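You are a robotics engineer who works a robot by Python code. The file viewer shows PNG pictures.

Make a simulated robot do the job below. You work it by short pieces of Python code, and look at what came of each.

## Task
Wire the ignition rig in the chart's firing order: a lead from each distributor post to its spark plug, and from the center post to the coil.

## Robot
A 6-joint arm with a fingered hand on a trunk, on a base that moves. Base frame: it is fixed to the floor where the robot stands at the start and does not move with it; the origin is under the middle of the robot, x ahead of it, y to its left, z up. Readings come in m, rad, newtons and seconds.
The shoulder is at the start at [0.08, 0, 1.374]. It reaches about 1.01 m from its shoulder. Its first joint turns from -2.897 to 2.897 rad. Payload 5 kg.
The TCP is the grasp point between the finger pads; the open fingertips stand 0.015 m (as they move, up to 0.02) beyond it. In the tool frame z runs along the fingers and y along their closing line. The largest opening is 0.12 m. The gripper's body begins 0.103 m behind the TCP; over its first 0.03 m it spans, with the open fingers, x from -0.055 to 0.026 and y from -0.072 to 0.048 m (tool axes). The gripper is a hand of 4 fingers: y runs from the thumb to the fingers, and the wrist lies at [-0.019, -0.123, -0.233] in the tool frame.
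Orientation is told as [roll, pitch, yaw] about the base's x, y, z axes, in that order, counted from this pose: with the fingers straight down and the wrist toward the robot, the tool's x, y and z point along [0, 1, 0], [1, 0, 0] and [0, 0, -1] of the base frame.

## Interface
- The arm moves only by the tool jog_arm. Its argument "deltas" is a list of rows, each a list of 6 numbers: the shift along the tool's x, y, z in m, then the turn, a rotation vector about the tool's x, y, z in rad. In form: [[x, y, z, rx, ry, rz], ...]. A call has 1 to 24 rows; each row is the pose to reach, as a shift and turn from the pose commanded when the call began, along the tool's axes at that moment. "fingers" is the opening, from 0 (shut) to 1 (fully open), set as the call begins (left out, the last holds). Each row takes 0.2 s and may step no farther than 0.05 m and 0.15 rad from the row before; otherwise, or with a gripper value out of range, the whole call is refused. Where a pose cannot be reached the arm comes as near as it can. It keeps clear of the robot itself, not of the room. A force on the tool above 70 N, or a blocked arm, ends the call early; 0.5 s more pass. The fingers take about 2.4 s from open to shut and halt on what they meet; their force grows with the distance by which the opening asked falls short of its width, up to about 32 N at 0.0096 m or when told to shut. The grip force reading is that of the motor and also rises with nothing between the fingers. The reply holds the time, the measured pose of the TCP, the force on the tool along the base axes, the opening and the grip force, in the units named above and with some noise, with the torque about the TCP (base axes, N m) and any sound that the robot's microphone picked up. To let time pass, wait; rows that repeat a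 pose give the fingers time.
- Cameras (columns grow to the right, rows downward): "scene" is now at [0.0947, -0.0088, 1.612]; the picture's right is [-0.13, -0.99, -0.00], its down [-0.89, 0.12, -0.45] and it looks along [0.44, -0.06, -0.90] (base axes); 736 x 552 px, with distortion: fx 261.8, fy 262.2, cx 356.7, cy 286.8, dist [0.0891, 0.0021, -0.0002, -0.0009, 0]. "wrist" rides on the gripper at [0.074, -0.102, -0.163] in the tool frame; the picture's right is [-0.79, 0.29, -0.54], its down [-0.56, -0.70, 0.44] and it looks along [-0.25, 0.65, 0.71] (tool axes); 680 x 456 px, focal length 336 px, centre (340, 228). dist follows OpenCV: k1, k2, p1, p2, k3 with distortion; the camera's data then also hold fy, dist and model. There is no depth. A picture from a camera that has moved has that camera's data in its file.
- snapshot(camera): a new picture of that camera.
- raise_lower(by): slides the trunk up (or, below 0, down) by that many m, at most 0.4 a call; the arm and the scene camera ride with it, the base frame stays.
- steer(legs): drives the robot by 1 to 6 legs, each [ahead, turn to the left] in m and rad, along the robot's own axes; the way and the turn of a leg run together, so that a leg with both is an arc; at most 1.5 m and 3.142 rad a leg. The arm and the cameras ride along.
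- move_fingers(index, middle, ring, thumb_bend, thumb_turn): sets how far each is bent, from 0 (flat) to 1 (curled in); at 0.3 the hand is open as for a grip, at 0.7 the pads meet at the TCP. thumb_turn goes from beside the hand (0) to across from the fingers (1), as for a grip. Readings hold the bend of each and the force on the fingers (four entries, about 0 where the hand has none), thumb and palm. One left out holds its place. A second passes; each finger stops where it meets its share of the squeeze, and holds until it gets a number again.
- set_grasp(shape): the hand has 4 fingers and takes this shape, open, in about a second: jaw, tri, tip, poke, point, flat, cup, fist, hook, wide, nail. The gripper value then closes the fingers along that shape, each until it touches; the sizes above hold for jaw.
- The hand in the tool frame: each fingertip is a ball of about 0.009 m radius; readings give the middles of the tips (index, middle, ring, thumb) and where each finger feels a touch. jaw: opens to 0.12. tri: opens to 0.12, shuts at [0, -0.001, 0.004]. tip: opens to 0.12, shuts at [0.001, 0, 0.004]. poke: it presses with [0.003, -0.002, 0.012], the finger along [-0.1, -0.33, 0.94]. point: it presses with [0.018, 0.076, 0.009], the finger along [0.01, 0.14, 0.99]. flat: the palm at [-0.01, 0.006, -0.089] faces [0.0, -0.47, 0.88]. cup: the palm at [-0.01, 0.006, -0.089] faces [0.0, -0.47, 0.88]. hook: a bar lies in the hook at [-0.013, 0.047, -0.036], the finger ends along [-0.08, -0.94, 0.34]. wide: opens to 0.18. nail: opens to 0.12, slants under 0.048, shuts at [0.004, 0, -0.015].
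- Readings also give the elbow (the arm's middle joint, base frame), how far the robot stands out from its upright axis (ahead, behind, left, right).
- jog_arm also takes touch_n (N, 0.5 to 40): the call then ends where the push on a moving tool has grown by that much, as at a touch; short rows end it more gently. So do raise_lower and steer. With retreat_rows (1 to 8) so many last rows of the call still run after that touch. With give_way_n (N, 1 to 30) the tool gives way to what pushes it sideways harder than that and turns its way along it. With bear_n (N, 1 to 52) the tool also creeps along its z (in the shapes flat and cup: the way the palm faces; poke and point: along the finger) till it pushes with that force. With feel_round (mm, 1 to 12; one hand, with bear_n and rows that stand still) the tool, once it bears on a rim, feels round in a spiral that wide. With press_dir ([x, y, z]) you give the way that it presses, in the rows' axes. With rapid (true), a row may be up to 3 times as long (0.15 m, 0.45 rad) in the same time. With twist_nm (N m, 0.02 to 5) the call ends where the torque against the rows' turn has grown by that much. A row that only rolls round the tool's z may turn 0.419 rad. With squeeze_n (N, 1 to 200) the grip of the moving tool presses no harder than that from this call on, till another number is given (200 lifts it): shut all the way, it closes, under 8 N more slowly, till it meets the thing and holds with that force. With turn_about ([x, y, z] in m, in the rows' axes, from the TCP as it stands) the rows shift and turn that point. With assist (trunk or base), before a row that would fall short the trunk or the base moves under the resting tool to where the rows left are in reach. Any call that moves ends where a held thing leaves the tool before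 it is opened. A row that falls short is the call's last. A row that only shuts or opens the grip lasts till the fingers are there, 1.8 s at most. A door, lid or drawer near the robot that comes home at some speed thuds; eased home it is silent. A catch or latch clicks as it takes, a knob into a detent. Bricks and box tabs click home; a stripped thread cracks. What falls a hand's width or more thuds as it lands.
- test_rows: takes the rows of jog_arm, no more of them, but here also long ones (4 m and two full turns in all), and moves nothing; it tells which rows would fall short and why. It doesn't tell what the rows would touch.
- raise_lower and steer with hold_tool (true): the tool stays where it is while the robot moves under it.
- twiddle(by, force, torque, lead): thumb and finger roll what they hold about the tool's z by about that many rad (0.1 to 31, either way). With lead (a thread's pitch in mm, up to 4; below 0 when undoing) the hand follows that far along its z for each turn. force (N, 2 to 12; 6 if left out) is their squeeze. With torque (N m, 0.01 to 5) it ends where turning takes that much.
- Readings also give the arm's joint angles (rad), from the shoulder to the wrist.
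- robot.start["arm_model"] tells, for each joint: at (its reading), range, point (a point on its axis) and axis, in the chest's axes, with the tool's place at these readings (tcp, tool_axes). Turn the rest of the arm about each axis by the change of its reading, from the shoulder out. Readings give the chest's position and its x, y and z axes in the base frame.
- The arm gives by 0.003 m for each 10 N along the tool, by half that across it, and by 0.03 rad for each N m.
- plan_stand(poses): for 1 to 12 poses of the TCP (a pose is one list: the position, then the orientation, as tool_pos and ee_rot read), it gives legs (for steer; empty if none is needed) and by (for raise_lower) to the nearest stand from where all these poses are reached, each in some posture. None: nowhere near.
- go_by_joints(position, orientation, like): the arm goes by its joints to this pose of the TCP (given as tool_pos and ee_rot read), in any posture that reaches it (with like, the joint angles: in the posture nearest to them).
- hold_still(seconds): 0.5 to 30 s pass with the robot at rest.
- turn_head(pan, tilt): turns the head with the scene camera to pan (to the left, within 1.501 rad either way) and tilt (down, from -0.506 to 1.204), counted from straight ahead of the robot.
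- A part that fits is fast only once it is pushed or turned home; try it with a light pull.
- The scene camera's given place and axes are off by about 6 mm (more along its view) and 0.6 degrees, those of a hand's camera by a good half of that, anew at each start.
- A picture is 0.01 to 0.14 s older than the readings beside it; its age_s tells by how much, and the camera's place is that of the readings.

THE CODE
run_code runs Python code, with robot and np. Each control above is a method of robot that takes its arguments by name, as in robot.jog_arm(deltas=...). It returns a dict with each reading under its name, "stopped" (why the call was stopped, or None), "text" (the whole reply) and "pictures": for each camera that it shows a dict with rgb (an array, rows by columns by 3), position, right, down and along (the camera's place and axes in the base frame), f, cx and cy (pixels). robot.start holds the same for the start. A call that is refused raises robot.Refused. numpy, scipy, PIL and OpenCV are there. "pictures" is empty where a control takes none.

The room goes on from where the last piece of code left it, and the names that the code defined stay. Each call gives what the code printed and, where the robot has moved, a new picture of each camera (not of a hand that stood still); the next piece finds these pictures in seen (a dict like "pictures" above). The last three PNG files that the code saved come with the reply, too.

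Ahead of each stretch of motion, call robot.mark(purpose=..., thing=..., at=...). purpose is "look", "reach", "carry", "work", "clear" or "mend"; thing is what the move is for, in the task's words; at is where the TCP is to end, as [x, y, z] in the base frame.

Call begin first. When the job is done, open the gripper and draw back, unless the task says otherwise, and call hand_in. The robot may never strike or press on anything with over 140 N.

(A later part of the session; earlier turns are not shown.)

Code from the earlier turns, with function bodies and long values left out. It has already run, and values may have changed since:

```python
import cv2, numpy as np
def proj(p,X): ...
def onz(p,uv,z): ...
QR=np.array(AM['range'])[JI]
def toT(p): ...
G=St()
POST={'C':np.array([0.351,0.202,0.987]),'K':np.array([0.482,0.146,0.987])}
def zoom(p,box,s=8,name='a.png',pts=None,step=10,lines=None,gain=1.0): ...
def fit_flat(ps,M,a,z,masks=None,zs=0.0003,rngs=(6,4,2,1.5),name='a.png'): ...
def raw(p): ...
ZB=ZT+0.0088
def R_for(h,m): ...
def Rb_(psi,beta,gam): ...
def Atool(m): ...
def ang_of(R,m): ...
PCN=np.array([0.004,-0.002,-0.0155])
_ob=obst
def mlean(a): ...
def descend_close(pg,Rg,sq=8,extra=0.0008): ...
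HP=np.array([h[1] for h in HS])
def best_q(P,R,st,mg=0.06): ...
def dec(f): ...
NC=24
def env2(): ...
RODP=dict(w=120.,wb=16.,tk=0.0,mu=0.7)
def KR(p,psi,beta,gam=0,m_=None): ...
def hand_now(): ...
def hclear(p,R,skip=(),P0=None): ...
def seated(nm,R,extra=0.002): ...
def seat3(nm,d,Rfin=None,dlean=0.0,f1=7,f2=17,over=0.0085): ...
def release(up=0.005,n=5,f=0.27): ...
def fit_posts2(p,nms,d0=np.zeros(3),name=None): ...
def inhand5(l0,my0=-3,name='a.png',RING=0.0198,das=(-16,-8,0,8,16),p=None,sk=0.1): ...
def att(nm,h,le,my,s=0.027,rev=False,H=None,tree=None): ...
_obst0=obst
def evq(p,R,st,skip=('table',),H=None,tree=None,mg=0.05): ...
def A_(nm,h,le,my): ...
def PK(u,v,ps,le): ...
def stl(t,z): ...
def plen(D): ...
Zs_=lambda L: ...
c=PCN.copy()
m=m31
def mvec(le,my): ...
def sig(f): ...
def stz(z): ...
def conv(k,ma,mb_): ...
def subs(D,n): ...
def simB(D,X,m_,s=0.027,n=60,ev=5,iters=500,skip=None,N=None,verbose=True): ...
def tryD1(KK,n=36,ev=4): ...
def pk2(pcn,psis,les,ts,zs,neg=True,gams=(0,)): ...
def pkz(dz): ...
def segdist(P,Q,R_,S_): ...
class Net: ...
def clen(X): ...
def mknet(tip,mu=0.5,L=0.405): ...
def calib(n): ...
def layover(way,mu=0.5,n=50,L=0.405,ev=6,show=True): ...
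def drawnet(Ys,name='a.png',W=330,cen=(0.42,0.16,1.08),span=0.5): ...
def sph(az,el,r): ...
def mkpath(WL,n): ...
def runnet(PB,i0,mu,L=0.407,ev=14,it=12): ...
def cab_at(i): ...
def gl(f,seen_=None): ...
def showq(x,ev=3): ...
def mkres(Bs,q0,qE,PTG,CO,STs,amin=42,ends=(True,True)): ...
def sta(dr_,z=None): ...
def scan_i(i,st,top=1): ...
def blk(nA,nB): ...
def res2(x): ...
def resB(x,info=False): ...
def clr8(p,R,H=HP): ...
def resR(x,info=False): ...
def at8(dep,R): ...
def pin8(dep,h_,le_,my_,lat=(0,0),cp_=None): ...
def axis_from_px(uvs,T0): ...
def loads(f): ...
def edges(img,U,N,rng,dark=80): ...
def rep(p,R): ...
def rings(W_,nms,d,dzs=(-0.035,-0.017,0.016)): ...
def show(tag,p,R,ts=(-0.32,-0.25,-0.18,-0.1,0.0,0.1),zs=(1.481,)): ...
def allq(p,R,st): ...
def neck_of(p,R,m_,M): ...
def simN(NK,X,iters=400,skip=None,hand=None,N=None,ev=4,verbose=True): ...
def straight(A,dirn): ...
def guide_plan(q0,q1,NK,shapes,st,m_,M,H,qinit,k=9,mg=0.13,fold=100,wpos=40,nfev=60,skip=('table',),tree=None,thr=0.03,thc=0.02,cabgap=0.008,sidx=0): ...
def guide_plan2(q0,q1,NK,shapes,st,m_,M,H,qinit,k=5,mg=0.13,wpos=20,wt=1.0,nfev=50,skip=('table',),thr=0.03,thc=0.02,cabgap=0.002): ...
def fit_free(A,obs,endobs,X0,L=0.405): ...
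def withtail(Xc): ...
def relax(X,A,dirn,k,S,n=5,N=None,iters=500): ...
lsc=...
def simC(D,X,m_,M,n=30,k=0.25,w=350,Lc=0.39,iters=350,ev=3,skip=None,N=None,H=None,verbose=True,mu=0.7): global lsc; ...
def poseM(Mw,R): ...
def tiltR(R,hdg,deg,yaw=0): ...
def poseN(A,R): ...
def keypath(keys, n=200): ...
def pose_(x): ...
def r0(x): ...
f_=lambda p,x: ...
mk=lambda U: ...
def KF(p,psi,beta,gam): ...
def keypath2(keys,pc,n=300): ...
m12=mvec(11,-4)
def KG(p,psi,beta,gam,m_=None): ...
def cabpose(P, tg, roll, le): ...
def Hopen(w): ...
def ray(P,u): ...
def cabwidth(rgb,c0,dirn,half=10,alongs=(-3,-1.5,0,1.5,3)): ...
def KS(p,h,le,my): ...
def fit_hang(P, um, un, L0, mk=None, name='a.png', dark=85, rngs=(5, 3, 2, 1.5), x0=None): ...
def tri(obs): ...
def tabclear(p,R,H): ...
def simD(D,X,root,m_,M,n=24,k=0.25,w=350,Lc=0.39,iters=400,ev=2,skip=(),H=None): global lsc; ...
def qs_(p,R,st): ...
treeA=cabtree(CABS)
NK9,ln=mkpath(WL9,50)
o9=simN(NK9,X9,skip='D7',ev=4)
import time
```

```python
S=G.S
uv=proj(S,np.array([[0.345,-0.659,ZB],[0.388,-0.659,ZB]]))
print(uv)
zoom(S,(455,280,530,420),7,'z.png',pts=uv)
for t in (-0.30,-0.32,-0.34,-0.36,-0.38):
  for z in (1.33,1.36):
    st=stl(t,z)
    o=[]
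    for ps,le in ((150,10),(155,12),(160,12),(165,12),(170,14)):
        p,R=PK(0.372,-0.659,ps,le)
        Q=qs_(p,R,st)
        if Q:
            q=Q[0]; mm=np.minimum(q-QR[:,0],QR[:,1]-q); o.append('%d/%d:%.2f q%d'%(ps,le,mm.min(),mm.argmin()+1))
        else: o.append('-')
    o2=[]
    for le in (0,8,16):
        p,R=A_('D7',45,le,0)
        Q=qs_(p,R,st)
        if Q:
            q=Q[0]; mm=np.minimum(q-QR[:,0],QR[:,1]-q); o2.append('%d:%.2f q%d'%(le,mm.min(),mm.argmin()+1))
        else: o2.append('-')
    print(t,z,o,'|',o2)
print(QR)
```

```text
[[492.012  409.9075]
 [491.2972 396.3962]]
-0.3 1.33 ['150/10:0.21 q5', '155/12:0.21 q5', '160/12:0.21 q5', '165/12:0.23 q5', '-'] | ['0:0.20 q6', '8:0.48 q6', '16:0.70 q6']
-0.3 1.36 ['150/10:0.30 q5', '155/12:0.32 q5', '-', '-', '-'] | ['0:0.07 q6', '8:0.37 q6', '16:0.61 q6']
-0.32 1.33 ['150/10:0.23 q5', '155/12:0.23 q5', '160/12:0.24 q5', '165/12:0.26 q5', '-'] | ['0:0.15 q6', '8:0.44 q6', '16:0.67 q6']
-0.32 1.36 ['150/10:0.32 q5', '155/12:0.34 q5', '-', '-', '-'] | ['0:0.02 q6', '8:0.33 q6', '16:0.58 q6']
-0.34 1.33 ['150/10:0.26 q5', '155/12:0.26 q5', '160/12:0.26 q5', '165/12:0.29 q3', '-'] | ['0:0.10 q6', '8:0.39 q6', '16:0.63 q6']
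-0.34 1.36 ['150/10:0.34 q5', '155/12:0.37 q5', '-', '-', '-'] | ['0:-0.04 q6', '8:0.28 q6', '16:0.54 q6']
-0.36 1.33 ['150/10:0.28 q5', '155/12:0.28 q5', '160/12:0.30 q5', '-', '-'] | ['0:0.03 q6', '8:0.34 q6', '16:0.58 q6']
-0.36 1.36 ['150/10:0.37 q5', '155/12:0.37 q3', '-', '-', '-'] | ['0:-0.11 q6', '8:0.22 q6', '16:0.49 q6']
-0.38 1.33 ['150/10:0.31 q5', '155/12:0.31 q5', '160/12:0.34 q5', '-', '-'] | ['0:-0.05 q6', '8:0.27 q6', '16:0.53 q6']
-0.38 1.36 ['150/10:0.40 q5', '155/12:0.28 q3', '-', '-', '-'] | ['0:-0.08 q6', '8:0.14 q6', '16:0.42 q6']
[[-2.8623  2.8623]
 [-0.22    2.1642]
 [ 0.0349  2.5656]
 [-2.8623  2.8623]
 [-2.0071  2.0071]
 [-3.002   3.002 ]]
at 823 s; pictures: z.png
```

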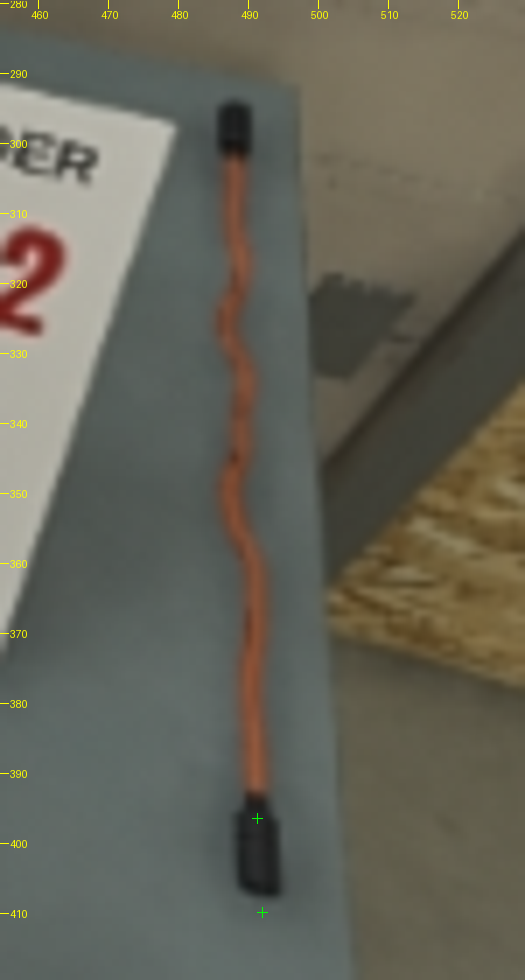

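```python
for t in (-0.28,-0.32):
  for z in (1.30,1.33):
    st=stl(t,z)
    for ps in (160,165,170,175,180):
        o=[]
        for le in (8,12,16,20):
            p,R=PK(0.372,-0.657,ps,le)
            Q=qs_(p,R,st)
            o.append('%d:q3 %.2f q5 %.2f'%(le,Q[0][2],Q[0][4]) if Q else '%d:-'%le)
        print(t,z,ps,o)
print([l for l in robot.start['text'].split('\n')][:20])
st=stl(-0.32,1.33)
for h in (40,43,45,47,50):
    for le in (0,6,12,18):
        o=[]
        for my in (-8,-4,0,4,8):
            p,R,b,cb=att('D7',h,le,my,s=0.027,rev=False,H=HP,tree=treeA)
            o.append('%.1f %s/%s c%.0f'%(b[0]*1e3,b[1],b[2],cb[0]*1e3))
        print(h,le,o)
```

```text
-0.28 1.3 160 ['8:q3 0.86 q5 -1.92', '12:q3 0.73 q5 -1.91', '16:q3 0.54 q5 -1.88', '20:-']
-0.28 1.3 165 ['8:q3 0.80 q5 -1.94', '12:q3 0.64 q5 -1.92', '16:q3 0.39 q5 -1.85', '20:-']
-0.28 1.3 170 ['8:q3 0.73 q5 -1.95', '12:q3 0.55 q5 -1.91', '16:-', '20:-']
-0.28 1.3 175 ['8:q3 0.65 q5 -1.95', '12:q3 0.43 q5 -1.90', '16:-', '20:-']
-0.28 1.3 180 ['8:q3 0.57 q5 -1.95', '12:-', '16:-', '20:-']
-0.28 1.33 160 ['8:q3 0.76 q5 -1.84', '12:q3 0.59 q5 -1.82', '16:-', '20:-']
-0.28 1.33 165 ['8:q3 0.68 q5 -1.85', '12:q3 0.47 q5 -1.81', '16:-', '20:-']
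-0.28 1.33 170 ['8:q3 0.59 q5 -1.85', '12:-', '16:-', '20:-']
-0.28 1.33 175 ['8:q3 0.49 q5 -1.84', '12:-', '16:-', '20:-']
-0.28 1.33 180 ['8:q3 0.32 q5 -1.80', '12:-', '16:-', '20:-']
-0.32 1.3 160 ['8:q3 0.85 q5 -1.88', '12:q3 0.71 q5 -1.87', '16:q3 0.50 q5 -1.83', '20:-']
-0.32 1.3 165 ['8:q3 0.78 q5 -1.90', '12:q3 0.61 q5 -1.87', '16:-', '20:-']
-0.32 1.3 170 ['8:q3 0.70 q5 -1.91', '12:q3 0.50 q5 -1.86', '16:-', '20:-']
-0.32 1.3 175 ['8:q3 0.61 q5 -1.91', '12:q3 0.32 q5 -1.82', '16:-', '20:-']
-0.32 1.3 180 ['8:q3 0.52 q5 -1.90', '12:-', '16:-', '20:-']
-0.32 1.33 160 ['8:q3 0.75 q5 -1.80', '12:q3 0.57 q5 -1.78', '16:-', '20:-']
-0.32 1.33 165 ['8:q3 0.66 q5 -1.81', '12:q3 0.42 q5 -1.75', '16:-', '20:-']
-0.32 1.33 170 ['8:q3 0.56 q5 -1.81', '12:-', '16:-', '20:-']
-0.32 1.33 175 ['8:q3 0.42 q5 -1.79', '12:-', '16:-', '20:-']
-0.32 1.33 180 ['8:-', '12:-', '16:-', '20:-']
['t: 0.0', 'tool_pos: [0.3637, -0.6178, 1.1751]', 'ee_rot: [-0.002, 0.0, -0.001]', 'wrist_force: [0.0, 0.3, 0.0]', 'ft_torque: [0.0, 0.03, -0.01]', 'gripper_width: 0.1196', 'grasp_force: 0.1', 'shape: jaw', 'bend: [0.3, 0.3, 0.3, 0.3, 0.97]', 'finger forces: [0.1, 0.0, 0.1, 0.0, 0.1, 0.1]', 'fingertips: [[0.0081, 0.0676, 0.004], [-0.0141, 0.0687, 0.0047], [-0.036, 0.0687, -0.0002], [-0.0002, -0.07, 0.0025]]', 'joint angles: [1.323, 1.066, 0.0, 1.23, 0.698, -2.004, -0.925]', 'elbow: [0.1728, -0.3631, 1.2105]', 'trunk travel left (down, up): [-0.653, 0.187]', 'robot x, y, heading: [-0.0025, 0.0017, -0.003]', 'stands out: [0.455, 0.296, 0.338, 0.692]', 'chest position: [0.0002, -0.0, 1.3736]', 'chest axes: [[1.0, 0.0, -0.0001], [0.0, 1.0, 0.0002], [0.0001, -0.0002, 1.0]]', 'head pan, tilt: [-0.129, 1.108]']
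40 0 ['-0.3 D0/idx c13', '-0.2 D0/idx c14', '-0.2 D0/idx c14', '-0.1 D0/idx c13', '0.1 D0/idx c12']
40 6 ['-0.3 D0/idx c13', '-0.2 D0/idx c14', '0.1 D0/idx c13', '0.3 D0/idx c12', '0.7 D0/idx c11']
40 12 ['-0.5 D0/idx c12', '-0.2 D0/idx c14', '0.3 D0/idx c13', '0.7 D0/idx c12', '1.2 D0/idx c11']
40 18 ['-0.8 D0/idx c11', '-0.2 D0/idx c13', '0.4 D0/idx c12', '1.0 D0/idx c11', '1.7 D0/idx c10']
43 0 ['1.2 D0/idx c14', '1.2 D0/idx c14', '1.2 D0/idx c13', '1.3 D0/idx c12', '1.4 D0/idx c11']
43 6 ['1.1 D0/idx c14', '1.2 D0/idx c13', '1.5 D0/idx c12', '1.6 D6/thumb c11', '1.6 D6/thumb c10']
43 12 ['0.9 D0/idx c13', '1.2 D0/idx c13', '1.6 D6/thumb c12', '1.3 D6/thumb c11', '1.1 D6/thumb c10']
43 18 ['0.6 D0/idx c12', '1.2 D0/idx c12', '1.3 D6/thumb c11', '0.9 D6/thumb c10', '0.6 D6/thumb c9']
45 0 ['1.1 D6/thumb c14', '1.0 D6/thumb c13', '1.0 D6/thumb c12', '1.1 D6/thumb c11', '1.2 D6/thumb c10']
45 6 ['1.3 D6/thumb c14', '1.1 D6/thumb c13', '0.9 D6/thumb c11', '0.8 D6/thumb c10', '0.8 D6/thumb c10']
45 12 ['1.4 D6/thumb c13', '1.1 D6/thumb c12', '0.8 D6/thumb c11', '0.5 D6/thumb c10', '0.3 D6/thumb c9']
45 18 ['1.5 D6/thumb c11', '1.0 D6/thumb c11', '0.5 D6/thumb c10', '0.1 D6/thumb c9', '-0.2 D6/thumb c8']
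47 0 ['0.3 D6/thumb c12', '0.2 D6/thumb c12', '0.2 D6/thumb c11', '0.3 D6/thumb c10', '0.4 D6/thumb c9']
47 6 ['0.5 D6/thumb c11', '0.3 D6/thumb c12', '0.1 D6/thumb c11', '0.0 D6/thumb c10', '-0.0 D6/thumb c9']
47 12 ['0.6 D6/thumb c9', '0.2 D6/thumb c10', '-0.1 D6/thumb c10', '-0.3 D6/thumb c9', '-0.5 D6/thumb c8']
47 18 ['0.7 D6/thumb c7', '0.2 D6/thumb c7', '-0.3 D6/thumb c7', '-0.7 D6/thumb c8', '-1.0 D6/thumb c7']
50 0 ['-0.9 D6/thumb c5', '-1.0 D6/thumb c6', '-1.0 D6/thumb c7', '-0.9 D6/thumb c9', '-0.8 D6/thumb c8']
50 6 ['-0.7 D6/thumb c4', '-0.9 D6/thumb c5', '-1.1 D6/thumb c6', '-1.2 D6/thumb c7', '-1.2 D6/thumb c8']
50 12 ['-0.6 D6/thumb c2', '-1.0 D6/thumb c3', '-1.2 D6/thumb c4', '-1.5 D6/thumb c5', '-1.6 D6/thumb c6']
50 18 ['-0.5 D6/thumb c-0', '-1.0 D6/thumb c0', '-1.5 D6/thumb c1', '-1.8 D6/thumb c2', '-2.1 D6/thumb c3']
at 823 s; pictures: none, as the robot has not moved
```

```python
print(NC,lsc,NC*lsc,RODP)
X0=straight(np.array([0.388,-0.657,ZB]),np.array([1.0,0,0]))
WLa=[(0.388,-0.657,0.83),(0.33,-0.657,0.862),(0.24,-0.66,0.90),(0.15,-0.65,0.935),(0.10,-0.59,0.95),(0.105,-0.49,0.955),(0.15,-0.36,0.955),(0.20,-0.21,0.96),(0.225,-0.07,0.985),(0.24,0.03,1.02),(0.25,0.095,1.05)]
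NKa,La=mkpath(WLa,50); print(La)
t0=time.time(); oa=simN(NKa,X0,skip='D7',ev=3); print(time.time()-t0)
import matplotlib; matplotlib.use('Agg')
import matplotlib.pyplot as plt
def plotsim(os_,name,ev=4):
    fig,ax=plt.subplots(1,len(os_),figsize=(8*len(os_),7),squeeze=False)
    for a,o in zip(ax[0],os_):
        for X in list(o[::ev])+[o[-1]]:
            X=X[0] if isinstance(X,(list,tuple)) else X
            a.plot(-X[:,1],X[:,0],'-',lw=1); a.plot(-X[NC:,1],X[NC:,0],'k-',lw=3); a.plot(-X[0,1],X[0,0],'ro',ms=3)
        a.plot([0.123,0.545,0.545,0.123,0.123],[0.419,0.419,0.606,0.606,0.419],'b'); a.plot([-0.58,0.69,0.69],[0.145,0.145,0.84],'g')
        a.plot([0.021,0.021,-0.44],[0.6,0.186,0.186],'c')
        for k,v in POST.items(): a.plot(-v[1],v[0],'k.')
        a.set_aspect('equal'); a.set_xlim(-0.3,0.75); a.set_ylim(0,0.86); a.grid()
    fig.tight_layout(); fig.savefig(name,dpi=80); plt.close(fig)
plotsim([oa,o9],'p.png')
```

```text
24 0.0169 0.40559999999999996 {'w': 220, 'wb': 40, 'tk': 0, 'mu': 0.7}
1.060288636450358
[ 0.388 -0.657  0.83 ] tail [ 0.793 -0.657  0.827] hd -0 sl -4 exit 0/-5 wall 0.05 loops 0.708
[ 0.331 -0.657  0.861] tail [ 0.733 -0.657  0.827] hd -0 sl -3 exit 0/-15 wall 0.109 loops 0.703
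[ 0.272 -0.658  0.887] tail [ 0.669 -0.657  0.827] hd 0 sl -4 exit 0/-22 foot 0.112 loops 0.703
[ 0.211 -0.661  0.912] tail [ 0.6   -0.658  0.827] hd 1 sl -4 exit 1/-29 foot 0.113 loops 0.706
[ 0.151 -0.651  0.935] tail [ 0.532 -0.657  0.826] hd -1 sl -4 exit -1/-34 foot 0.11 loops 0.700
[ 0.106 -0.605  0.948] tail [ 0.481 -0.651  0.827] hd -7 sl -3 exit -7/-36 chart 0.097 loops 0.669
[ 0.095 -0.542  0.954] tail [ 0.457 -0.642  0.828] hd -16 sl -2 exit -16/-36 chart 0.083 loops 0.617
[ 0.109 -0.477  0.955] tail [ 0.448 -0.635  0.828] hd -25 sl -2 exit -25/-37 chart 0.068 loops 0.552
[ 0.129 -0.415  0.955] tail [ 0.439 -0.626  0.828] hd -34 sl -1 exit -34/-36 chart 0.053 loops 0.487
[ 0.152 -0.355  0.955] tail [ 0.426 -0.61   0.828] hd -43 sl -2 exit -43/-37 chart 0.04 loops 0.423
[ 0.175 -0.294  0.955] tail [ 0.409 -0.586  0.828] hd -51 sl -1 exit -51/-37 chart 0.031 loops 0.358
[ 0.194 -0.232  0.958] tail [ 0.389 -0.551  0.828] hd -59 sl -1 exit -59/-37 chart 0.027 loops 0.294
[ 0.209 -0.169  0.965] tail [ 0.367 -0.505  0.828] hd -65 sl -0 exit -65/-38 chart 0.03 loops 0.230
[ 0.22  -0.106  0.976] tail [ 0.347 -0.449  0.828] hd -70 sl -0 exit -70/-40 chart 0.054 loops 0.169
[ 0.229 -0.044  0.993] tail [ 0.33  -0.387  0.828] hd -74 sl 0 exit -74/-43 chart 0.074 loops 0.113
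[0.238 0.017 1.015] tail [ 0.316 -0.322  0.83 ] hd -77 sl 2 exit -77/-47 chart 0.09 loops 0.073
[0.247 0.076 1.041] tail [ 0.306 -0.254  0.833] hd -80 sl 7 exit -80/-50 P4 0.063 loops 0.052
[0.25  0.095 1.05 ] tail [ 0.303 -0.231  0.834] hd -81 sl 8 exit -81/-51 P4 0.053 loops 0.045
27.756961822509766
Traceback (most recent call last):
  File "code553", line 6, in <module>
    import matplotlib; matplotlib.use('Agg')
    ^^^^^^^^^^^^^^^^^
ModuleNotFoundError: No module named 'matplotlib'
at 823 s; pictures: none, as the robot has not moved
```

```python
print(dec(Atool)); print(dec(Rb_))
print('m12',m12, 'PCN',PCN)
def mg_of(p,R,st):
    Q=qs_(p,R,st)
    if not Q: return -9,None
    q=Q[0]; mm=np.minimum(q-QR[:,0],QR[:,1]-q); mm[2]=min(mm[2],q[2]-0.35)
    return mm.min(),q
for z in (1.30,1.33):
  st=stl(-0.32,z)
  for i in (3,6,9,12,15,18,21,24,27,33,39,45):
    X=oa[i]; e=X[2]-X[0]; e/=np.linalg.norm(e)
    ps0=np.degrees(np.arctan2(-e[1],-e[0]))%360; b0=np.degrees(np.arcsin(e[2]))
    best=[]
    for dps in (-30,-15,0,15):
      for be in (-35,-25,-15,-5):
        for ga in (-20,0,20,40,60):
            pc,R=KG(NKa[i],ps0+dps,be,ga,m12)
            p=NKa[i]-R@(PCN-m12*0.0165)
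            g,q=mg_of(p,R,st)
            if g>0.1: best.append((abs(dps)*0.5+abs(be-b0)+0.1*abs(ga),dps,be,ga,round(g,2)))
    best.sort()
    print(z,i,NKa[i].round(2),'psi %.0f beta %.0f'%(ps0,b0),len(best),[b[1:] for b in best[:4]])
```

```text
(m) m=(m/np.linalg.norm(m)); f=(np.array((0, 0, 1.0))-(m*m[2])); f=(f/=np.linalg.norm(f)); return np.array([m,f,np.cross(f,m)]).T
(psi,beta,gam) m=((hd(psi)*np.cos(beta))+np.array([0,0,-np.sin(beta)])); f0=((-hd(psi)*np.sin(beta))+np.array([0,0,-np.cos(beta)])); f=(rv((-m*gam))@f0); return np.array([m,f,np.cross(f,m)]).T
m12 [ 0.9792 -0.0698  0.1903] PCN [ 0.004  -0.002  -0.0155]
1.3 3 [ 0.33 -0.66  0.86] psi 180 beta -15 0 []
1.3 6 [ 0.27 -0.66  0.89] psi 180 beta -22 0 []
1.3 9 [ 0.21 -0.66  0.91] psi 181 beta -29 0 []
1.3 12 [ 0.15 -0.65  0.93] psi 179 beta -34 0 []
1.3 15 [ 0.11 -0.6   0.95] psi 173 beta -36 0 []
1.3 18 [ 0.1  -0.54  0.95] psi 164 beta -36 0 []
1.3 21 [ 0.11 -0.48  0.96] psi 155 beta -37 0 []
1.3 24 [ 0.13 -0.41  0.96] psi 146 beta -36 1 [(15, -35, 60, np.float64(0.11))]
1.3 27 [ 0.15 -0.35  0.95] psi 137 beta -37 8 [(0, -35, 20, np.float64(0.11)), (15, -35, 40, np.float64(0.16)), (0, -25, 20, np.float64(0.12)), (-30, -35, 0, np.float64(0.11))]
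1.3 33 [ 0.19 -0.23  0.96] psi 121 beta -37 12 [(0, -35, 0, np.float64(0.21)), (-15, -35, 0, np.float64(0.2)), (15, -35, 20, np.float64(0.22)), (0, -25, 0, np.float64(0.16))]
1.3 39 [ 0.22 -0.11  0.98] psi 110 beta -40 44 [(0, -35, 0, np.float64(0.35)), (0, -35, -20, np.float64(0.13)), (0, -35, 20, np.float64(0.18)), (-15, -35, 0, np.float64(0.26))]
1.3 45 [0.24 0.02 1.01] psi 103 beta -47 70 [(0, -35, 0, np.float64(0.51)), (0, -35, -20, np.float64(0.26)), (0, -35, 20, np.float64(0.43)), (0, -35, 40, np.float64(0.33))]
1.33 3 [ 0.33 -0.66  0.86] psi 180 beta -15 1 [(-30, -5, 40, np.float64(0.11))]
1.33 6 [ 0.27 -0.66  0.89] psi 180 beta -22 0 []
1.33 9 [ 0.21 -0.66  0.91] psi 181 beta -29 0 []
1.33 12 [ 0.15 -0.65  0.93] psi 179 beta -34 0 []
1.33 15 [ 0.11 -0.6   0.95] psi 173 beta -36 0 []
1.33 18 [ 0.1  -0.54  0.95] psi 164 beta -36 0 []
1.33 21 [ 0.11 -0.48  0.96] psi 155 beta -37 0 []
1.33 24 [ 0.13 -0.41  0.96] psi 146 beta -36 0 []
1.33 27 [ 0.15 -0.35  0.95] psi 137 beta -37 8 [(0, -35, 20, np.float64(0.13)), (15, -35, 40, np.float64(0.14)), (0, -25, 20, np.float64(0.14)), (-30, -35, 0, np.float64(0.11))]
1.33 33 [ 0.19 -0.23  0.96] psi 121 beta -37 17 [(0, -35, 0, np.float64(0.26)), (-15, -35, 0, np.float64(0.17)), (15, -35, 0, np.float64(0.11)), (15, -35, 20, np.float64(0.18))]
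1.33 39 [ 0.22 -0.11  0.98] psi 110 beta -40 46 [(0, -35, 0, np.float64(0.34)), (0, -35, -20, np.float64(0.19)), (0, -35, 20, np.float64(0.14)), (-15, -35, 0, np.float64(0.27))]
1.33 45 [0.24 0.02 1.01] psi 103 beta -47 72 [(0, -35, 0, np.float64(0.54)), (0, -35, -20, np.float64(0.32)), (0, -35, 20, np.float64(0.39)), (0, -35, 40, np.float64(0.3))]
at 823 s; pictures: none, as the robot has not moved
```

```python
st9=stl(-0.32,1.30)
m9=mvec(13,0); M9=PCN+m9*0.027
pP,RP=PK(0.372,-0.657,167,13)
qP=best_q(pP,RP,st9,0.02); print(qP, evq(pP,RP,st9,skip=('table',),H=HP,tree=treeA,mg=0.02))
pcE,RE=KG((0.215,-0.045,0.99),97,10,54,m9); pE=pcE-RE@PCN
qE=best_q(pE,RE,st9,0.02); print(qE, neck_of(pE,RE,m9,M9))
for i in (3,6,9,12,15,18,21,24,27,33):
    X=oa[i]; e=X[2]-X[0]; e/=np.linalg.norm(e)
    best=[]
    for ps in range(70,181,10):
      for be in range(-40,31,10):
        for ga in range(-10,91,20):
            pc,R=KG(NKa[i],ps,be,ga,m9)
            p=NKa[i]-R@(PCN-m9*0.0165)
            g,q=mg_of(p,R,st9)
            if g>0.08:
                nn=R@np.array([-m9[2],0,m9[0]]); fo=np.degrees(np.arccos(-(R@m9)@e))
                best.append((max(nn@e,0)+0.003*fo,ps,be,ga,round(float(nn@e),2),round(float(fo)),round(float(g),2)))
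    best.sort()
    print(i,NKa[i].round(2),len(best),[b[1:] for b in best[:4]])
```

```text
Traceback (most recent call last):
  File "code231", line 10, in evq
    _,_,dr,dc=clearV(q[None],st,tree or treeA,HO if H is None else H,HR,skip)
              ~~~~~~^^^^^^^^^^^^^^^^^^^^^^^^^^^^^^^^^^^^^^^^^^^^^^^^^^^^^^^^^
  File "code210", line 22, in clearV
    o=obst(A.reshape(-1,3)); dr=np.min([v for k,v in o.items() if k not in skip],0).reshape(n,-1)-rad
  File "code231", line 4, in obst
    o=_obst0(P); o['chart']=box_d(P,(0.4925,-0.334,0.9595),(0.004,0.211,0.151),CHR2); o['foot']=box_d(P,[0.514,-0.334,ZT+0.004],(0.096,0.211,0.005)); return o
  File "code64", line 4, in obst
    'board':box_d(P,(RP['u0']+0.01,RP['v0'],ZT+0.004),(0.168,0.228,0.005)),
                     ~~^^^^^^
IndexError: only integers, slices (`:`), ellipsis (`...`), numpy.newaxis (`None`) and integer or boolean arrays are valid indices
at 823 s; pictures: none, as the robot has not moved
```

```python
g=globals()
for k,v in list(g.items()):
    if isinstance(v,dict) and 'u0' in v: print(k,v)
import types
users=[k for k,v in g.items() if isinstance(v,types.FunctionType) and 'RP' in v.__code__.co_names]
print(users)
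for k,v in g.items():
    if isinstance(v,types.FunctionType):
        for d in (v.__defaults__ or ()):
            if isinstance(d,dict) and 'u0' in d: print('default in',k,d)
        used=set(v.__code__.co_names)
        for cc_ in v.__code__.co_consts:
            if isinstance(cc_,types.CodeType): used|=set(cc_.co_names)
        hit=used&{'qP','pP','pE','RE','qE','m9','M9','st9','oa','X0','NKa','La','WLa','mg_of','plotsim','g','uv','o2','o','st'}
        if hit: print('uses',k,hit)
print(dec(_obst0))
```

```text
-0.0662,  1.0329],
       [ 0.2496, -0.076 ,  1.0192],
       [ 0.2515, -0.0861,  1.0058],
       [ 0.2535, -0.0965,  0.9926],
       [ 0.2556, -0.1073,  0.9797],
       [ 0.2577, -0.1185,  0.9671],
       [ 0.2599, -0.13  ,  0.9549],
       [ 0.2622, -0.1419,  0.9432],
       [ 0.2646, -0.1543,  0.9318],
       [ 0.267 , -0.167 ,  0.9209],
       [ 0.2695, -0.1801,  0.9105],
       [ 0.2721, -0.1936,  0.9007],
       [ 0.2747, -0.2075,  0.8914],
       [ 0.2775, -0.2218,  0.8826],
       [ 0.2802, -0.2363,  0.8745],
       [ 0.283 , -0.2512,  0.8669],
       [ 0.2859, -0.2663,  0.8598],
       [ 0.2888, -0.2816,  0.8533],
       [ 0.2918, -0.2971,  0.8473],
       [ 0.2948, -0.3128,  0.8417],
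       [ 0.2985, -0.3326,  0.8349],
       [ 0.3023, -0.3524,  0.8282]]), array([[ 0.2377,  0.0011,  1.0962],
       [ 0.2394, -0.0081,  1.0821],
       [ 0.2412, -0.0174,  1.068 ],
       [ 0.2429, -0.0268,  1.0541],
       [ 0.2447, -0.0364,  1.0402],
       [ 0.2465, -0.0462,  1.0265],
       [ 0.2483, -0.0562,  1.013 ],
       [ 0.2502, -0.0666,  0.9997],
       [ 0.2522, -0.0772,  0.9867],
       [ 0.2542, -0.0883,  0.974 ],
       [ 0.2563, -0.0996,  0.9617],
       [ 0.2584, -0.1114,  0.9497],
       [ 0.2607, -0.1236,  0.9381],
       [ 0.263 , -0.1361,  0.927 ],
       [ 0.2653, -0.1491,  0.9164],
       [ 0.2678, -0.1625,  0.9063],
       [ 0.2703, -0.1762,  0.8968],
       [ 0.2729, -0.1903,  0.8878],
       [ 0.2755, -0.2047,  0.8793],
       [ 0.2782, -0.2195,  0.8715],
       [ 0.2809, -0.2345,  0.8643],
       [ 0.2837, -0.2498,  0.8576],
       [ 0.2865, -0.2653,  0.8515],
       [ 0.2893, -0.281 ,  0.8458],
       [ 0.2922, -0.2969,  0.8407],
       [ 0.2958, -0.3169,  0.8344],
       [ 0.2995, -0.3369,  0.8282]]), array([[ 0.2369,  0.0221,  1.0892],
       [ 0.2385,  0.0127,  1.0752],
       [ 0.2402,  0.0032,  1.0612],
       [ 0.2419, -0.0064,  1.0474],
       [ 0.2436, -0.0162,  1.0337],
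       [ 0.2454, -0.0262,  1.0201],
       [ 0.2472, -0.0365,  1.0068],
       [ 0.2491, -0.047 ,  0.9937],
       [ 0.251 , -0.0579,  0.9808],
       [ 0.2529, -0.0692,  0.9683],
       [ 0.255 , -0.0808,  0.9562],
       [ 0.2571, -0.0928,  0.9444],
       [ 0.2592, -0.1052,  0.9331],
       [ 0.2615, -0.118 ,  0.9223],
       [ 0.2638, -0.1312,  0.9119],
       [ 0.2661, -0.1447,  0.9021],
       [ 0.2686, -0.1587,  0.8928],
       [ 0.2711, -0.173 ,  0.8842],
       [ 0.2736, -0.1876,  0.8761],
       [ 0.2762, -0.2026,  0.8686],
       [ 0.2788, -0.2178,  0.8617],
       [ 0.2815, -0.2333,  0.8554],
       [ 0.2842, -0.249 ,  0.8496],
       [ 0.287 , -0.2648,  0.8444],
       [ 0.2898, -0.2808,  0.8397],
       [ 0.2933, -0.301 ,  0.8339],
       [ 0.2967, -0.3212,  0.8282]]), array([[ 0.2362,  0.0431,  1.0821],
       [ 0.2378,  0.0335,  1.0683],
       [ 0.2394,  0.0238,  1.0545],
       [ 0.2411,  0.0139,  1.0408],
       [ 0.2427,  0.0039,  1.0272],
       [ 0.2445, -0.0063,  1.0138],
       [ 0.2462, -0.0168,  1.0006],
       [ 0.248 , -0.0275,  0.9877],
       [ 0.2499, -0.0387,  0.975 ],
       [ 0.2518, -0.0501,  0.9627],
       [ 0.2538, -0.062 ,  0.9508],
       [ 0.2558, -0.0742,  0.9393],
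       [ 0.2579, -0.0868,  0.9282],
       [ 0.2601, -0.0998,  0.9176],
       [ 0.2623, -0.1132,  0.9075],
       [ 0.2646, -0.127 ,  0.898 ],
       [ 0.267 , -0.1412,  0.889 ],
       [ 0.2694, -0.1557,  0.8806],
       [ 0.2719, -0.1705,  0.8729],
       [ 0.2744, -0.1856,  0.8657],
       [ 0.2769, -0.201 ,  0.8592],
       [ 0.2795, -0.2167,  0.8533],
       [ 0.2821, -0.2325,  0.8479],
       [ 0.2848, -0.2485,  0.843 ],
       [ 0.2874, -0.2646,  0.8387],
       [ 0.2908, -0.2849,  0.8334],
       [ 0.2941, -0.3053,  0.8282]]), array([[ 0.2356,  0.064 ,  1.0751],
       [ 0.2371,  0.0542,  1.0614],
       [ 0.2387,  0.0443,  1.0477],
       [ 0.2403,  0.0343,  1.0342],
       [ 0.242 ,  0.024 ,  1.0207],
       [ 0.2436,  0.0136,  1.0075],
       [ 0.2454,  0.0029,  0.9945],
       [ 0.2471, -0.0081,  0.9818],
       [ 0.2489, -0.0194,  0.9693],
       [ 0.2508, -0.0311,  0.9572],
       [ 0.2527, -0.0432,  0.9455],
       [ 0.2547, -0.0556,  0.9342],
       [ 0.2568, -0.0685,  0.9233],
       [ 0.2589, -0.0817,  0.913 ],
       [ 0.261 , -0.0953,  0.9032],
       [ 0.2632, -0.1093,  0.8939],
       [ 0.2655, -0.1237,  0.8852],
       [ 0.2678, -0.1383,  0.8772],
       [ 0.2702, -0.1534,  0.8698],
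       [ 0.2726, -0.1687,  0.8629],
       [ 0.2751, -0.1842,  0.8568],
       [ 0.2776, -0.2   ,  0.8512],
       [ 0.2801, -0.216 ,  0.8462],
       [ 0.2826, -0.2321,  0.8417],
       [ 0.2852, -0.2483,  0.8377],
       [ 0.2884, -0.2688,  0.8329],
       [ 0.2916, -0.2893,  0.8282]]), array([[ 0.235 ,  0.085 ,  1.068 ],
       [ 0.2365,  0.075 ,  1.0544],
       [ 0.2381,  0.0648,  1.0409],
       [ 0.2396,  0.0546,  1.0275],
       [ 0.2412,  0.0442,  1.0143],
       [ 0.2429,  0.0335,  1.0012],
       [ 0.2445,  0.0226,  0.9884],
       [ 0.2462,  0.0114,  0.9758],
       [ 0.248 , -0.0001,  0.9635],
       [ 0.2498, -0.012 ,  0.9516],
       [ 0.2517, -0.0243,  0.9401],
       [ 0.2536, -0.0369,  0.929 ],
       [ 0.2556, -0.05  ,  0.9184],
       [ 0.2576, -0.0634,  0.9083],
       [ 0.2597, -0.0772,  0.8988],
       [ 0.2619, -0.0914,  0.8898],
       [ 0.2641, -0.106 ,  0.8814],
       [ 0.2663, -0.1208,  0.8737],
       [ 0.2686, -0.136 ,  0.8666],
       [ 0.2709, -0.1515,  0.8601],
       [ 0.2733, -0.1672,  0.8543],
       [ 0.2757, -0.1831,  0.8491],
       [ 0.2781, -0.1992,  0.8444],
       [ 0.2805, -0.2154,  0.8403],
       [ 0.283 , -0.2318,  0.8367],
       [ 0.2861, -0.2524,  0.8325],
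       [ 0.2892, -0.273 ,  0.8282]])], 'NKa': array([[ 0.388 , -0.657 ,  0.83  ],
       [ 0.3692, -0.6569,  0.8409],
       [ 0.3503, -0.6569,  0.8514],
       [ 0.3312, -0.657 ,  0.8614],
       [ 0.3118, -0.6573,  0.8706],
       [ 0.2921, -0.6577,  0.8791],
       [ 0.2722, -0.6584,  0.8872],
       [ 0.2519, -0.6594,  0.8953],
       [ 0.2313, -0.6605,  0.9035],
       [ 0.2105, -0.6614,  0.9119],
       [ 0.19  , -0.6608,  0.9201],
       [ 0.1701, -0.6576,  0.9278],
       [ 0.1512, -0.6506,  0.9346],
       [ 0.1337, -0.639 ,  0.9402],
       [ 0.1184, -0.6234,  0.9446],
       [ 0.1063, -0.6049,  0.948 ],
       [ 0.0984, -0.5846,  0.9506],
       [ 0.0949, -0.5635,  0.9524],
       [ 0.0951, -0.5418,  0.9537],
       [ 0.0981, -0.5199,  0.9544],
       [ 0.1029, -0.498 ,  0.9549],
       [ 0.1087, -0.4766,  0.9551],
       [ 0.1151, -0.4557,  0.9553],
       [ 0.122 , -0.4351,  0.9553],
       [ 0.1292, -0.4148,  0.9552],
       [ 0.1367, -0.3947,  0.9551],
       [ 0.1444, -0.3747,  0.955 ],
       [ 0.1521, -0.3546,  0.955 ],
       [ 0.1597, -0.3344,  0.955 ],
       [ 0.1672, -0.3141,  0.9551],
       [ 0.1745, -0.2937,  0.9555],
       [ 0.1815, -0.2731,  0.9561],
       [ 0.1881, -0.2525,  0.9569],
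       [ 0.1942, -0.2317,  0.9582],
       [ 0.1998, -0.2109,  0.9599],
       [ 0.2047, -0.1899,  0.9621],
       [ 0.2091, -0.1688,  0.9648],
       [ 0.2129, -0.1478,  0.9681],
       [ 0.2165, -0.1267,  0.9718],
       [ 0.2197, -0.1057,  0.9762],
       [ 0.2228, -0.0848,  0.9811],
       [ 0.2259, -0.0641,  0.9866],
       [ 0.2289, -0.0435,  0.9928],
       [ 0.2319, -0.0232,  0.9995],
       [ 0.235 , -0.003 ,  1.0067],
       [ 0.238 ,  0.017 ,  1.0146],
       [ 0.241 ,  0.0367,  1.0229],
       [ 0.244 ,  0.0562,  1.0317],
       [ 0.247 ,  0.0757,  1.0408],
       [ 0.25  ,  0.095 ,  1.05  ]]), 'mg_of': <function mg_of at 0x7fa163352340>, 'ps0': np.float64(103.11321193074778), 'dps': 15, 'st9': [np.float64(-0.23011410091698925), np.float64(-0.498606797749979), np.float64(0.9424777960769379), 1.3], 'm9': array([0.9744, 0.    , 0.225 ]), 'M9': array([ 0.0303, -0.002 , -0.0094]), 'pP': array([ 0.3728, -0.6555,  0.814 ])}
['ba', '_ob', 'env2', '_obst0']
Traceback (most recent call last):
  File "code556", line 7, in <module>
    for k,v in g.items():
               ~~~~~~~^^
RuntimeError: dictionary changed size during iteration
at 823 s; pictures: none, as the robot has not moved
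```

```python
def _scan():
    import types
    items=list(globals().items())
    for k,v in items:
        if isinstance(v,dict) and 'u0' in v and len(v)<60: print(k,v)
    for k,v in items:
        if isinstance(v,types.FunctionType):
            for d in (v.__defaults__ or ()):
                if isinstance(d,dict) and 'u0' in d and len(d)<60: print('default in',k,d)
            used=set(v.__code__.co_names)
            for cc_ in v.__code__.co_consts:
                if isinstance(cc_,types.CodeType): used|=set(cc_.co_names)
            hit=used&{'qP','pP','pE','RE','qE','m9','M9','st9','oa','X0','NKa','La','WLa','g','uv','o2','RP'}
            if hit: print('uses',k,hit)
_scan()
print(dec(_obst0)); print(dec(_ob)); print(dec(env2))
print({k:np.round(v,4).tolist() for k,v in POST.items()})
```

```text
uses ba {'RP'}
uses _ob {'RP'}
uses env2 {'RP'}
uses _obst0 {'RP'}
uses carry4 {'X0'}
uses res2 {'qE'}
uses resB {'qE'}
uses resR {'qE'}
(P) o=map(('table', 'table2', 'wall', 'chart', 'foot', 'board', 'cap', 'coil', 'can', 'railL', 'railR'):box_d(P,[0.492,-0.055,(ZT-0.03)],(0.35, 0.635, 0.03)),box_d(P,[0.492,1.3,(ZT-0.03)],(0.35, 0.6, 0.03)),(0.885-P[[:,0]]),box_d(P,(0.497, -0.325, 0.952),(0.008, 0.215, 0.153),Ry(np.arctan2(0.147,0.265))),box_d(P,[0.52,-0.325,ZT],(0.1, 0.215, 0.004)),box_d(P,[(RP['u0']+0.01),RP['v0'],(ZT+0.004)],(0.168, 0.228, 0.005)),cyl_d(P,POST['C'],0.066,ZT,(RP['zd']-0.033)),cyl_d(P,POST['K'],0.028,ZT,(POST['K'][2]-0.034)),(seg_d(P,(0.245, 0.209, 0.88),(0.27, 0.209, 0.88))-0.024),box_d(P,[RP['u0'],(RP['v0']+RP['hw']),(ZT+0.02)],(0.137, 0.018, 0.02)),box_d(P,[RP['u0'],(RP['v0']-RP['hw']),(ZT+0.02)],(0.137, 0.018, 0.02))); L718:; k=next(POST.items())#0; c=#1; if FALSE (k in DONE) goto 880; o[k]=np.minimum(cyl_d(P,c,0.009,ZT,(c[2]+0.014)),(seg_d(P,c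,(c+(0, 0, 0.035)))-0.005)); goto 718; L880:; o[k]=np.minimum(np.minimum(cyl_d(P,c,0.0033,ZT,c[2]),cyl_d(P,c,0.0058,ZT,(c[2]-0.009))),cyl_d(P,c,0.009,ZT,(c[2]-0.019))); goto 718; L1098:; L1142:; k=next(EXTRA.items())#0; a_=#1#0; b_=#1; r_=#2; o[k]=(seg_d(P,a_,b_)-r_); goto 1142; L1198:; return o
(P) o=map(('table', 'table2', 'wall', 'chart', 'cap', 'coil', 'railL', 'railR'):box_d(P,[0.492,-0.052,(ZT-0.03)],(0.35, 0.63, 0.03)),box_d(P,[0.492,1.3,(ZT-0.03)],(0.35, 0.6, 0.03)),(0.885-P[[:,0]]),box_d(P,(0.487, -0.337, 0.952),(0.003, 0.215, 0.153),Ry(np.arctan2(0.15,0.265))),cyl_d(P,POST['C'],0.064,ZT,(POST['C'][2]-0.028)),cyl_d(P,POST['K'],0.028,ZT,(POST['K'][2]-0.028)),box_d(P,[RP['u0'],(RP['v0']+RP['hw']),(ZT+0.019)],(0.14, 0.018, 0.019)),box_d(P,[RP['u0'],(RP['v0']-RP['hw']),(ZT+0.019)],(0.14, 0.018, 0.019))); L578:; k=next(POST.items())#0; c=#1; if FALSE (k in DONE) goto 656; goto 696; L656:; L696:; o[k]=cyl_d(P,c,0.006,ZT,c[2]); goto 578; L706:; cyl_d(P,c,0.01,ZT,(c[2]+0.04)); return o
() E=[env_spheres()]; L28:; sg=next((1, -1)); L110:; u=next(np.arange(0.22,0.48,0.02)); yield [u,(RP['v0']+(sg*RP['hw'])),(ZT+0.022),0.02]; goto 110; L184:; E.append([]); goto 28; L206:; L250:; A_=next(ARCH.values()); E.append(np.c_[[np.r_[[A_,((A_[1:]+A_[:-1])/2)]],np.full(((2*len(A_))-1),0.0045)]]); goto 250; L460:; return np.concatenate(E); u=?
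{'C': [0.3427, 0.208, 0.9915], 'K': [0.4812, 0.1537, 0.9805], 'D0': [0.297, 0.208, 0.985], 'D1': [0.3104, 0.2403, 0.985], 'D2': [0.3427, 0.2537, 0.985], 'D3': [0.3751, 0.2403, 0.985], 'D4': [0.3885, 0.208, 0.985], 'D5': [0.3751, 0.1756, 0.985], 'D6': [0.3428, 0.1622, 0.985], 'D7': [0.3104, 0.1756, 0.985], 'P1': [0.2378, 0.3664, 0.9083], 'P2': [0.2375, 0.0511, 0.9083], 'P3': [0.3078, 0.3664, 0.9083], 'P4': [0.3075, 0.051, 0.9083], 'P5': [0.3778, 0.3663, 0.9083], 'P6': [0.3775, 0.0509, 0.9083], 'P7': [0.4477, 0.3663, 0.9083], 'P8': [0.4474, 0.0509, 0.9083]}
at 823 s; pictures: none, as the robot has not moved
```

```python
del g
RP=dict(u0=0.3427,v0=0.2086,hw=0.1577,zd=0.985,zp=0.9083,zc=0.9915)
print(att('D7',45,6,0,s=0.027,rev=False,H=HP,tree=treeA)[2:])
pPk,RPk=PK(0.372,-0.657,167,13)
qPk=best_q(pPk,RPk,st9,0.02); print(evq(pPk,RPk,st9,skip=('table',),H=HP,tree=treeA,mg=0.02))
pcE,REn=KG((0.215,-0.045,0.99),97,10,54,m9); pEn=pcE-REn@PCN
qEn=best_q(pEn,REn,st9,0.02); print(qEn, neck_of(pEn,REn,m9,M9))
def _scan2(NK,oo,idx,st):
  for i in idx:
    X=oo[i]; e=X[2]-X[0]; e/=np.linalg.norm(e)
    best=[]
    for ps in range(70,181,10):
      for be in range(-40,31,10):
        for ga in range(-10,91,20):
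            pc,R=KG(NK[i],ps,be,ga,m9)
            p=NK[i]-R@(PCN-m9*0.0165)
            gg,q=mg_of(p,R,st)
            if gg>0.08:
                nn=R@np.array([-m9[2],0,m9[0]]); fo=np.degrees(np.arccos(-(R@m9)@e))
                best.append((max(nn@e,0)+0.003*fo,ps,be,ga,round(float(nn@e),2),round(float(fo)),round(float(gg),2)))
    best.sort()
    print(i,NK[i].round(2),len(best),[b[1:] for b in best[:4]])
_scan2(NKa,oa,(3,6,9,12,15,18,21,24,27,33),st9)
```

```text
((0.0009253463844299502, 'D6', 'thumb'), (0.0114190584434829, 'thumb'))
(array([ 1.4749,  0.9784,  0.5126,  0.5534, -1.8582, -1.7384]), 0.07067034733024435, 'idx', 0.6155345756098088, 'upper')
[-0.1043 -0.0349  2.1214 -1.0743 -0.8756  0.8318] [ 0.217  -0.0611  0.9929]
3 [ 0.33 -0.66  0.86] 325 [(120, -40, 10, 0.04, 57, 0.11), (100, -40, -10, -0.07, 73, 0.11), (100, -30, -10, -0.02, 74, 0.12), (110, -10, -10, 0.04, 68, 0.09)]
6 [ 0.27 -0.66  0.89] 264 [(70, 30, -10, 0.02, 118, 0.22), (80, 30, -10, 0.09, 109, 0.25), (70, 20, -10, 0.1, 116, 0.19), (80, 20, -10, 0.14, 107, 0.19)]
9 [ 0.21 -0.66  0.91] 187 [(70, 30, -10, 0.11, 120, 0.11), (80, 30, -10, 0.18, 112, 0.14), (150, -40, 90, 0.45, 28, 0.15), (90, 30, -10, 0.25, 104, 0.15)]
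12 [ 0.15 -0.65  0.93] 115 [(150, -40, 90, 0.4, 24, 0.13), (140, -40, 70, 0.5, 32, 0.09), (140, -40, 90, 0.52, 32, 0.27), (140, -30, 90, 0.52, 33, 0.17)]
15 [ 0.11 -0.6   0.95] 30 [(150, -40, 90, 0.32, 19, 0.13), (140, -40, 90, 0.44, 26, 0.12), (140, -30, 90, 0.44, 28, 0.16), (130, -40, 70, 0.54, 34, 0.16)]
18 [ 0.1  -0.54  0.95] 3 [(160, -40, 90, 0.06, 5, 0.09), (150, -30, 90, 0.2, 14, 0.1), (140, -40, 70, 0.31, 20, 0.09)]
21 [ 0.11 -0.48  0.96] 2 [(170, -40, 90, -0.21, 12, 0.1), (150, -30, 70, 0.11, 8, 0.09)]
24 [ 0.13 -0.41  0.96] 17 [(150, -40, 50, -0.08, 5, 0.12), (160, -30, 70, -0.14, 14, 0.1), (150, -30, 50, 0.03, 7, 0.11), (170, -40, 70, -0.32, 19, 0.09)]
27 [ 0.15 -0.35  0.95] 49 [(140, -40, 30, -0.07, 4, 0.15), (150, -40, 50, -0.17, 11, 0.08), (150, -30, 50, -0.06, 13, 0.09), (120, -40, 10, 0.0, 14, 0.16)]
33 [ 0.19 -0.23  0.96] 174 [(120, -40, -10, -0.05, 3, 0.11), (120, -40, 10, -0.05, 3, 0.19), (130, -40, 10, -0.07, 8, 0.28), (110, -40, -10, -0.07, 9, 0.21)]
at 823 s; pictures: none, as the robot has not moved
```

```python
WLb=[(0.388,-0.657,0.83),(0.335,-0.658,0.868),(0.245,-0.665,0.92),(0.155,-0.66,0.965),(0.11,-0.60,0.99),(0.115,-0.50,0.995),(0.155,-0.36,0.985),(0.195,-0.21,0.98),(0.217,-0.061,0.993)]
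NKb,Lb=mkpath(WLb,44); print(Lb)
ob9=simN(NKb,X0,skip='D7',ev=4)
def keyq(NK,keys,st,m_):
    out=[]
    for i,(ps,be,ga) in keys:
        pc,R=KG(NK[i],ps,be,ga,m_); p=NK[i]-R@(PCN-m_*0.0165)
        gg,q=mg_of(p,R,st); print(i,round(gg,2),None if q is None else q.round(2))
        if q is not None: out.append(q)
    return out
qi9=[qPk]+keyq(NKb,[(6,(150,-10,35)),(12,(140,-30,75)),(18,(145,-35,80)),(24,(140,-30,60)),(33,(120,-20,40))],st9,m9)+[qEn]
t0=time.time()
D9,Q9=guide_plan2(qPk,qEn,NKb,ob9,st9,m9,M9,HP,qi9)
print(time.time()-t0,plen(D9))
```

```text
0.9018971020498108
[ 0.388 -0.657  0.83 ] tail [ 0.793 -0.657  0.827] hd -0 sl -4 exit 0/-5 wall 0.05 loops 0.708
[ 0.32  -0.659  0.878] tail [ 0.718 -0.657  0.827] hd 0 sl -4 exit 0/-20 foot 0.112 loops 0.702
[ 0.246 -0.665  0.919] tail [ 0.633 -0.658  0.827] hd 1 sl -4 exit 1/-30 foot 0.113 loops 0.706
[ 0.17  -0.666  0.957] tail [ 0.544 -0.66   0.828] hd 1 sl -1 exit 1/-37 foot 0.114 loops 0.709
[ 0.115 -0.613  0.987] tail [ 0.473 -0.653  0.828] hd -6 sl 0 exit -7/-42 chart 0.101 loops 0.672
[ 0.109 -0.53   0.996] tail [ 0.448 -0.64   0.828] hd -18 sl 0 exit -18/-44 chart 0.081 loops 0.600
[ 0.129 -0.447  0.992] tail [ 0.439 -0.627  0.828] hd -30 sl 0 exit -30/-43 chart 0.06 loops 0.516
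[ 0.153 -0.368  0.986] tail [ 0.424 -0.607  0.828] hd -41 sl 0 exit -42/-42 chart 0.041 loops 0.433
[ 0.176 -0.287  0.981] tail [ 0.401 -0.574  0.828] hd -52 sl -0 exit -52/-41 chart 0.029 loops 0.350
[ 0.196 -0.206  0.98 ] tail [ 0.375 -0.523  0.828] hd -60 sl -0 exit -61/-41 chart 0.025 loops 0.268
[ 0.209 -0.123  0.986] tail [ 0.348 -0.457  0.828] hd -67 sl 0 exit -68/-42 chart 0.051 loops 0.188
[ 0.217 -0.061  0.993] tail [ 0.33  -0.4    0.828] hd -72 sl 0 exit -72/-43 chart 0.072 loops 0.134
6 -0.1 [ 1.76  0.64  1.02  1.32 -2.11 -1.25]
12 0.11 [ 2.04  0.24  1.34  2.03 -1.89 -0.78]
18 0.16 [ 2.06 -0.06  1.75  2.13 -1.83 -0.54]
24 0.04 [ 1.81 -0.18  2.07  1.85 -1.74 -0.56]
33 -0.14 [ 1.01 -0.36  2.44  1.03 -1.03 -0.34]
0 [ 0.388 -0.661  0.83 ] [ 1.47  0.98  0.51  0.55 -1.86 -1.74] r 71 idx c 616 upper lead 16 ring tq 0.08 tab 1 [167.   0.  -1.]
2 [ 0.391 -0.663  0.871] [ 1.57  0.86  0.79  0.83 -1.88 -1.31] r 84 idx c 631 upper lead 17 mid tq 0.23 tab 41 [145.  -6.   8.]
4 [ 0.36  -0.67   0.897] [ 1.68  0.72  1.01  1.09 -1.88 -0.97] r 118 idx c 647 upper lead 17 idx tq 0.36 tab 68 [131. -17.  18.]
6 [ 0.311 -0.676  0.913] [ 1.8   0.57  1.18  1.32 -1.87 -0.7 ] r 163 idx c 659 upper lead 17 idx tq 0.45 tab 84 [123. -30.  26.]
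8 [ 0.256 -0.677  0.924] [ 1.91  0.42  1.32  1.51 -1.85 -0.5 ] r 212 idx c 664 upper lead 17 idx tq 0.50 tab 84 [120. -42.  34.]
10 [ 0.206 -0.67   0.936] [ 2.01  0.28  1.44  1.66 -1.84 -0.34] r 253 ring c 661 upper lead 18 idx tq 0.50 tab 55 [121. -52.  43.]
12 [ 0.167 -0.653  0.95 ] [ 2.07  0.17  1.56  1.77 -1.83 -0.21] r 278 ring c 654 upper lead 19 idx tq 0.46 tab 42 [126. -59.  51.]
14 [ 0.14  -0.629  0.965] [ 2.1   0.08  1.67  1.83 -1.84 -0.11] r 293 ring c 645 upper lead 20 mid tq 0.39 tab 43 [131. -62.  57.]
16 [ 0.123 -0.599  0.979] [ 2.1   0.02  1.78  1.86 -1.85 -0.04] r 301 ring c 637 upper lead 19 mid tq 0.30 tab 55 [133. -63.  57.]
18 [ 0.116 -0.566  0.99 ] [ 2.07 -0.02  1.89  1.85 -1.87  0.02] r 303 ring c 619 idx lead 18 mid tq 0.21 tab 74 [132. -63.  53.]
20 [ 0.116 -0.53   0.997] [ 2.01 -0.05  1.99  1.81 -1.88  0.05] r 301 ring c 583 idx lead 16 ring tq 0.13 tab 96 [130. -61.  46.]
22 [ 0.12  -0.494  1.   ] [ 1.92 -0.07  2.08  1.75 -1.88  0.08] r 296 ring c 545 idx lead 15 ring tq 0.07 tab 120 [126. -59.  38.]
24 [ 0.127 -0.456  0.999] [ 1.81 -0.08  2.16  1.66 -1.87  0.09] r 287 ring c 505 idx lead 13 ring tq 0.03 tab 142 [123. -55.  30.]
26 [ 0.138 -0.416  0.996] [ 1.67 -0.09  2.23  1.55 -1.84  0.1 ] r 276 ring c 461 idx lead 13 ring tq 0.02 tab 160 [121. -51.  23.]
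28 [ 0.151 -0.374  0.99 ] [ 1.51 -0.09  2.29  1.41 -1.78  0.11] r 263 ring c 413 idx lead 14 ring tq 0.04 tab 159 [119. -46.  18.]
30 [ 0.166 -0.33   0.983] [ 1.33 -0.09  2.35  1.23 -1.71  0.12] r 250 ring c 364 idx lead 17 mid tq 0.09 tab 156 [118. -40.  15.]
32 [ 0.181 -0.284  0.977] [ 1.12 -0.09  2.39  1.02 -1.6   0.14] r 236 ring c 313 idx lead 18 mid tq 0.17 tab 153 [116. -33.  14.]
34 [ 0.196 -0.236  0.975] [ 0.9  -0.09  2.43  0.77 -1.46  0.17] r 227 ring c 262 idx lead 19 mid tq 0.28 tab 148 [115. -26.  16.]
36 [ 0.208 -0.191  0.977] [ 0.66 -0.09  2.44  0.46 -1.3   0.23] r 210 thumb c 216 idx lead 21 thumb tq 0.39 tab 147 [114. -18.  21.]
38 [ 0.218 -0.151  0.982] [ 0.42 -0.09  2.42  0.11 -1.14  0.33] r 183 thumb c 175 idx lead 20 thumb tq 0.49 tab 148 [111. -11.  28.]
40 [ 0.224 -0.116  0.987] [ 0.19 -0.08  2.35 -0.31 -1.01  0.48] r 159 idx c 142 idx lead 18 thumb tq 0.56 tab 145 [106.  -3.  36.]
42 [ 0.222 -0.08   0.991] [-0.02 -0.05  2.22 -0.8  -0.91  0.7 ] r 128 thumb c 115 idx lead 16 thumb tq 0.60 tab 140 [100.   6.  47.]
43 [ 0.217 -0.061  0.993] [-0.1  -0.03  2.12 -1.07 -0.88  0.83] r 113 thumb c 106 idx lead 14 thumb tq 0.59 tab 137 [97. 10. 54.]
12.072695255279541 (np.float64(0.9234871890125422), np.float64(221.13138448664634))
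at 823 s; pictures: none, as the robot has not moved
```

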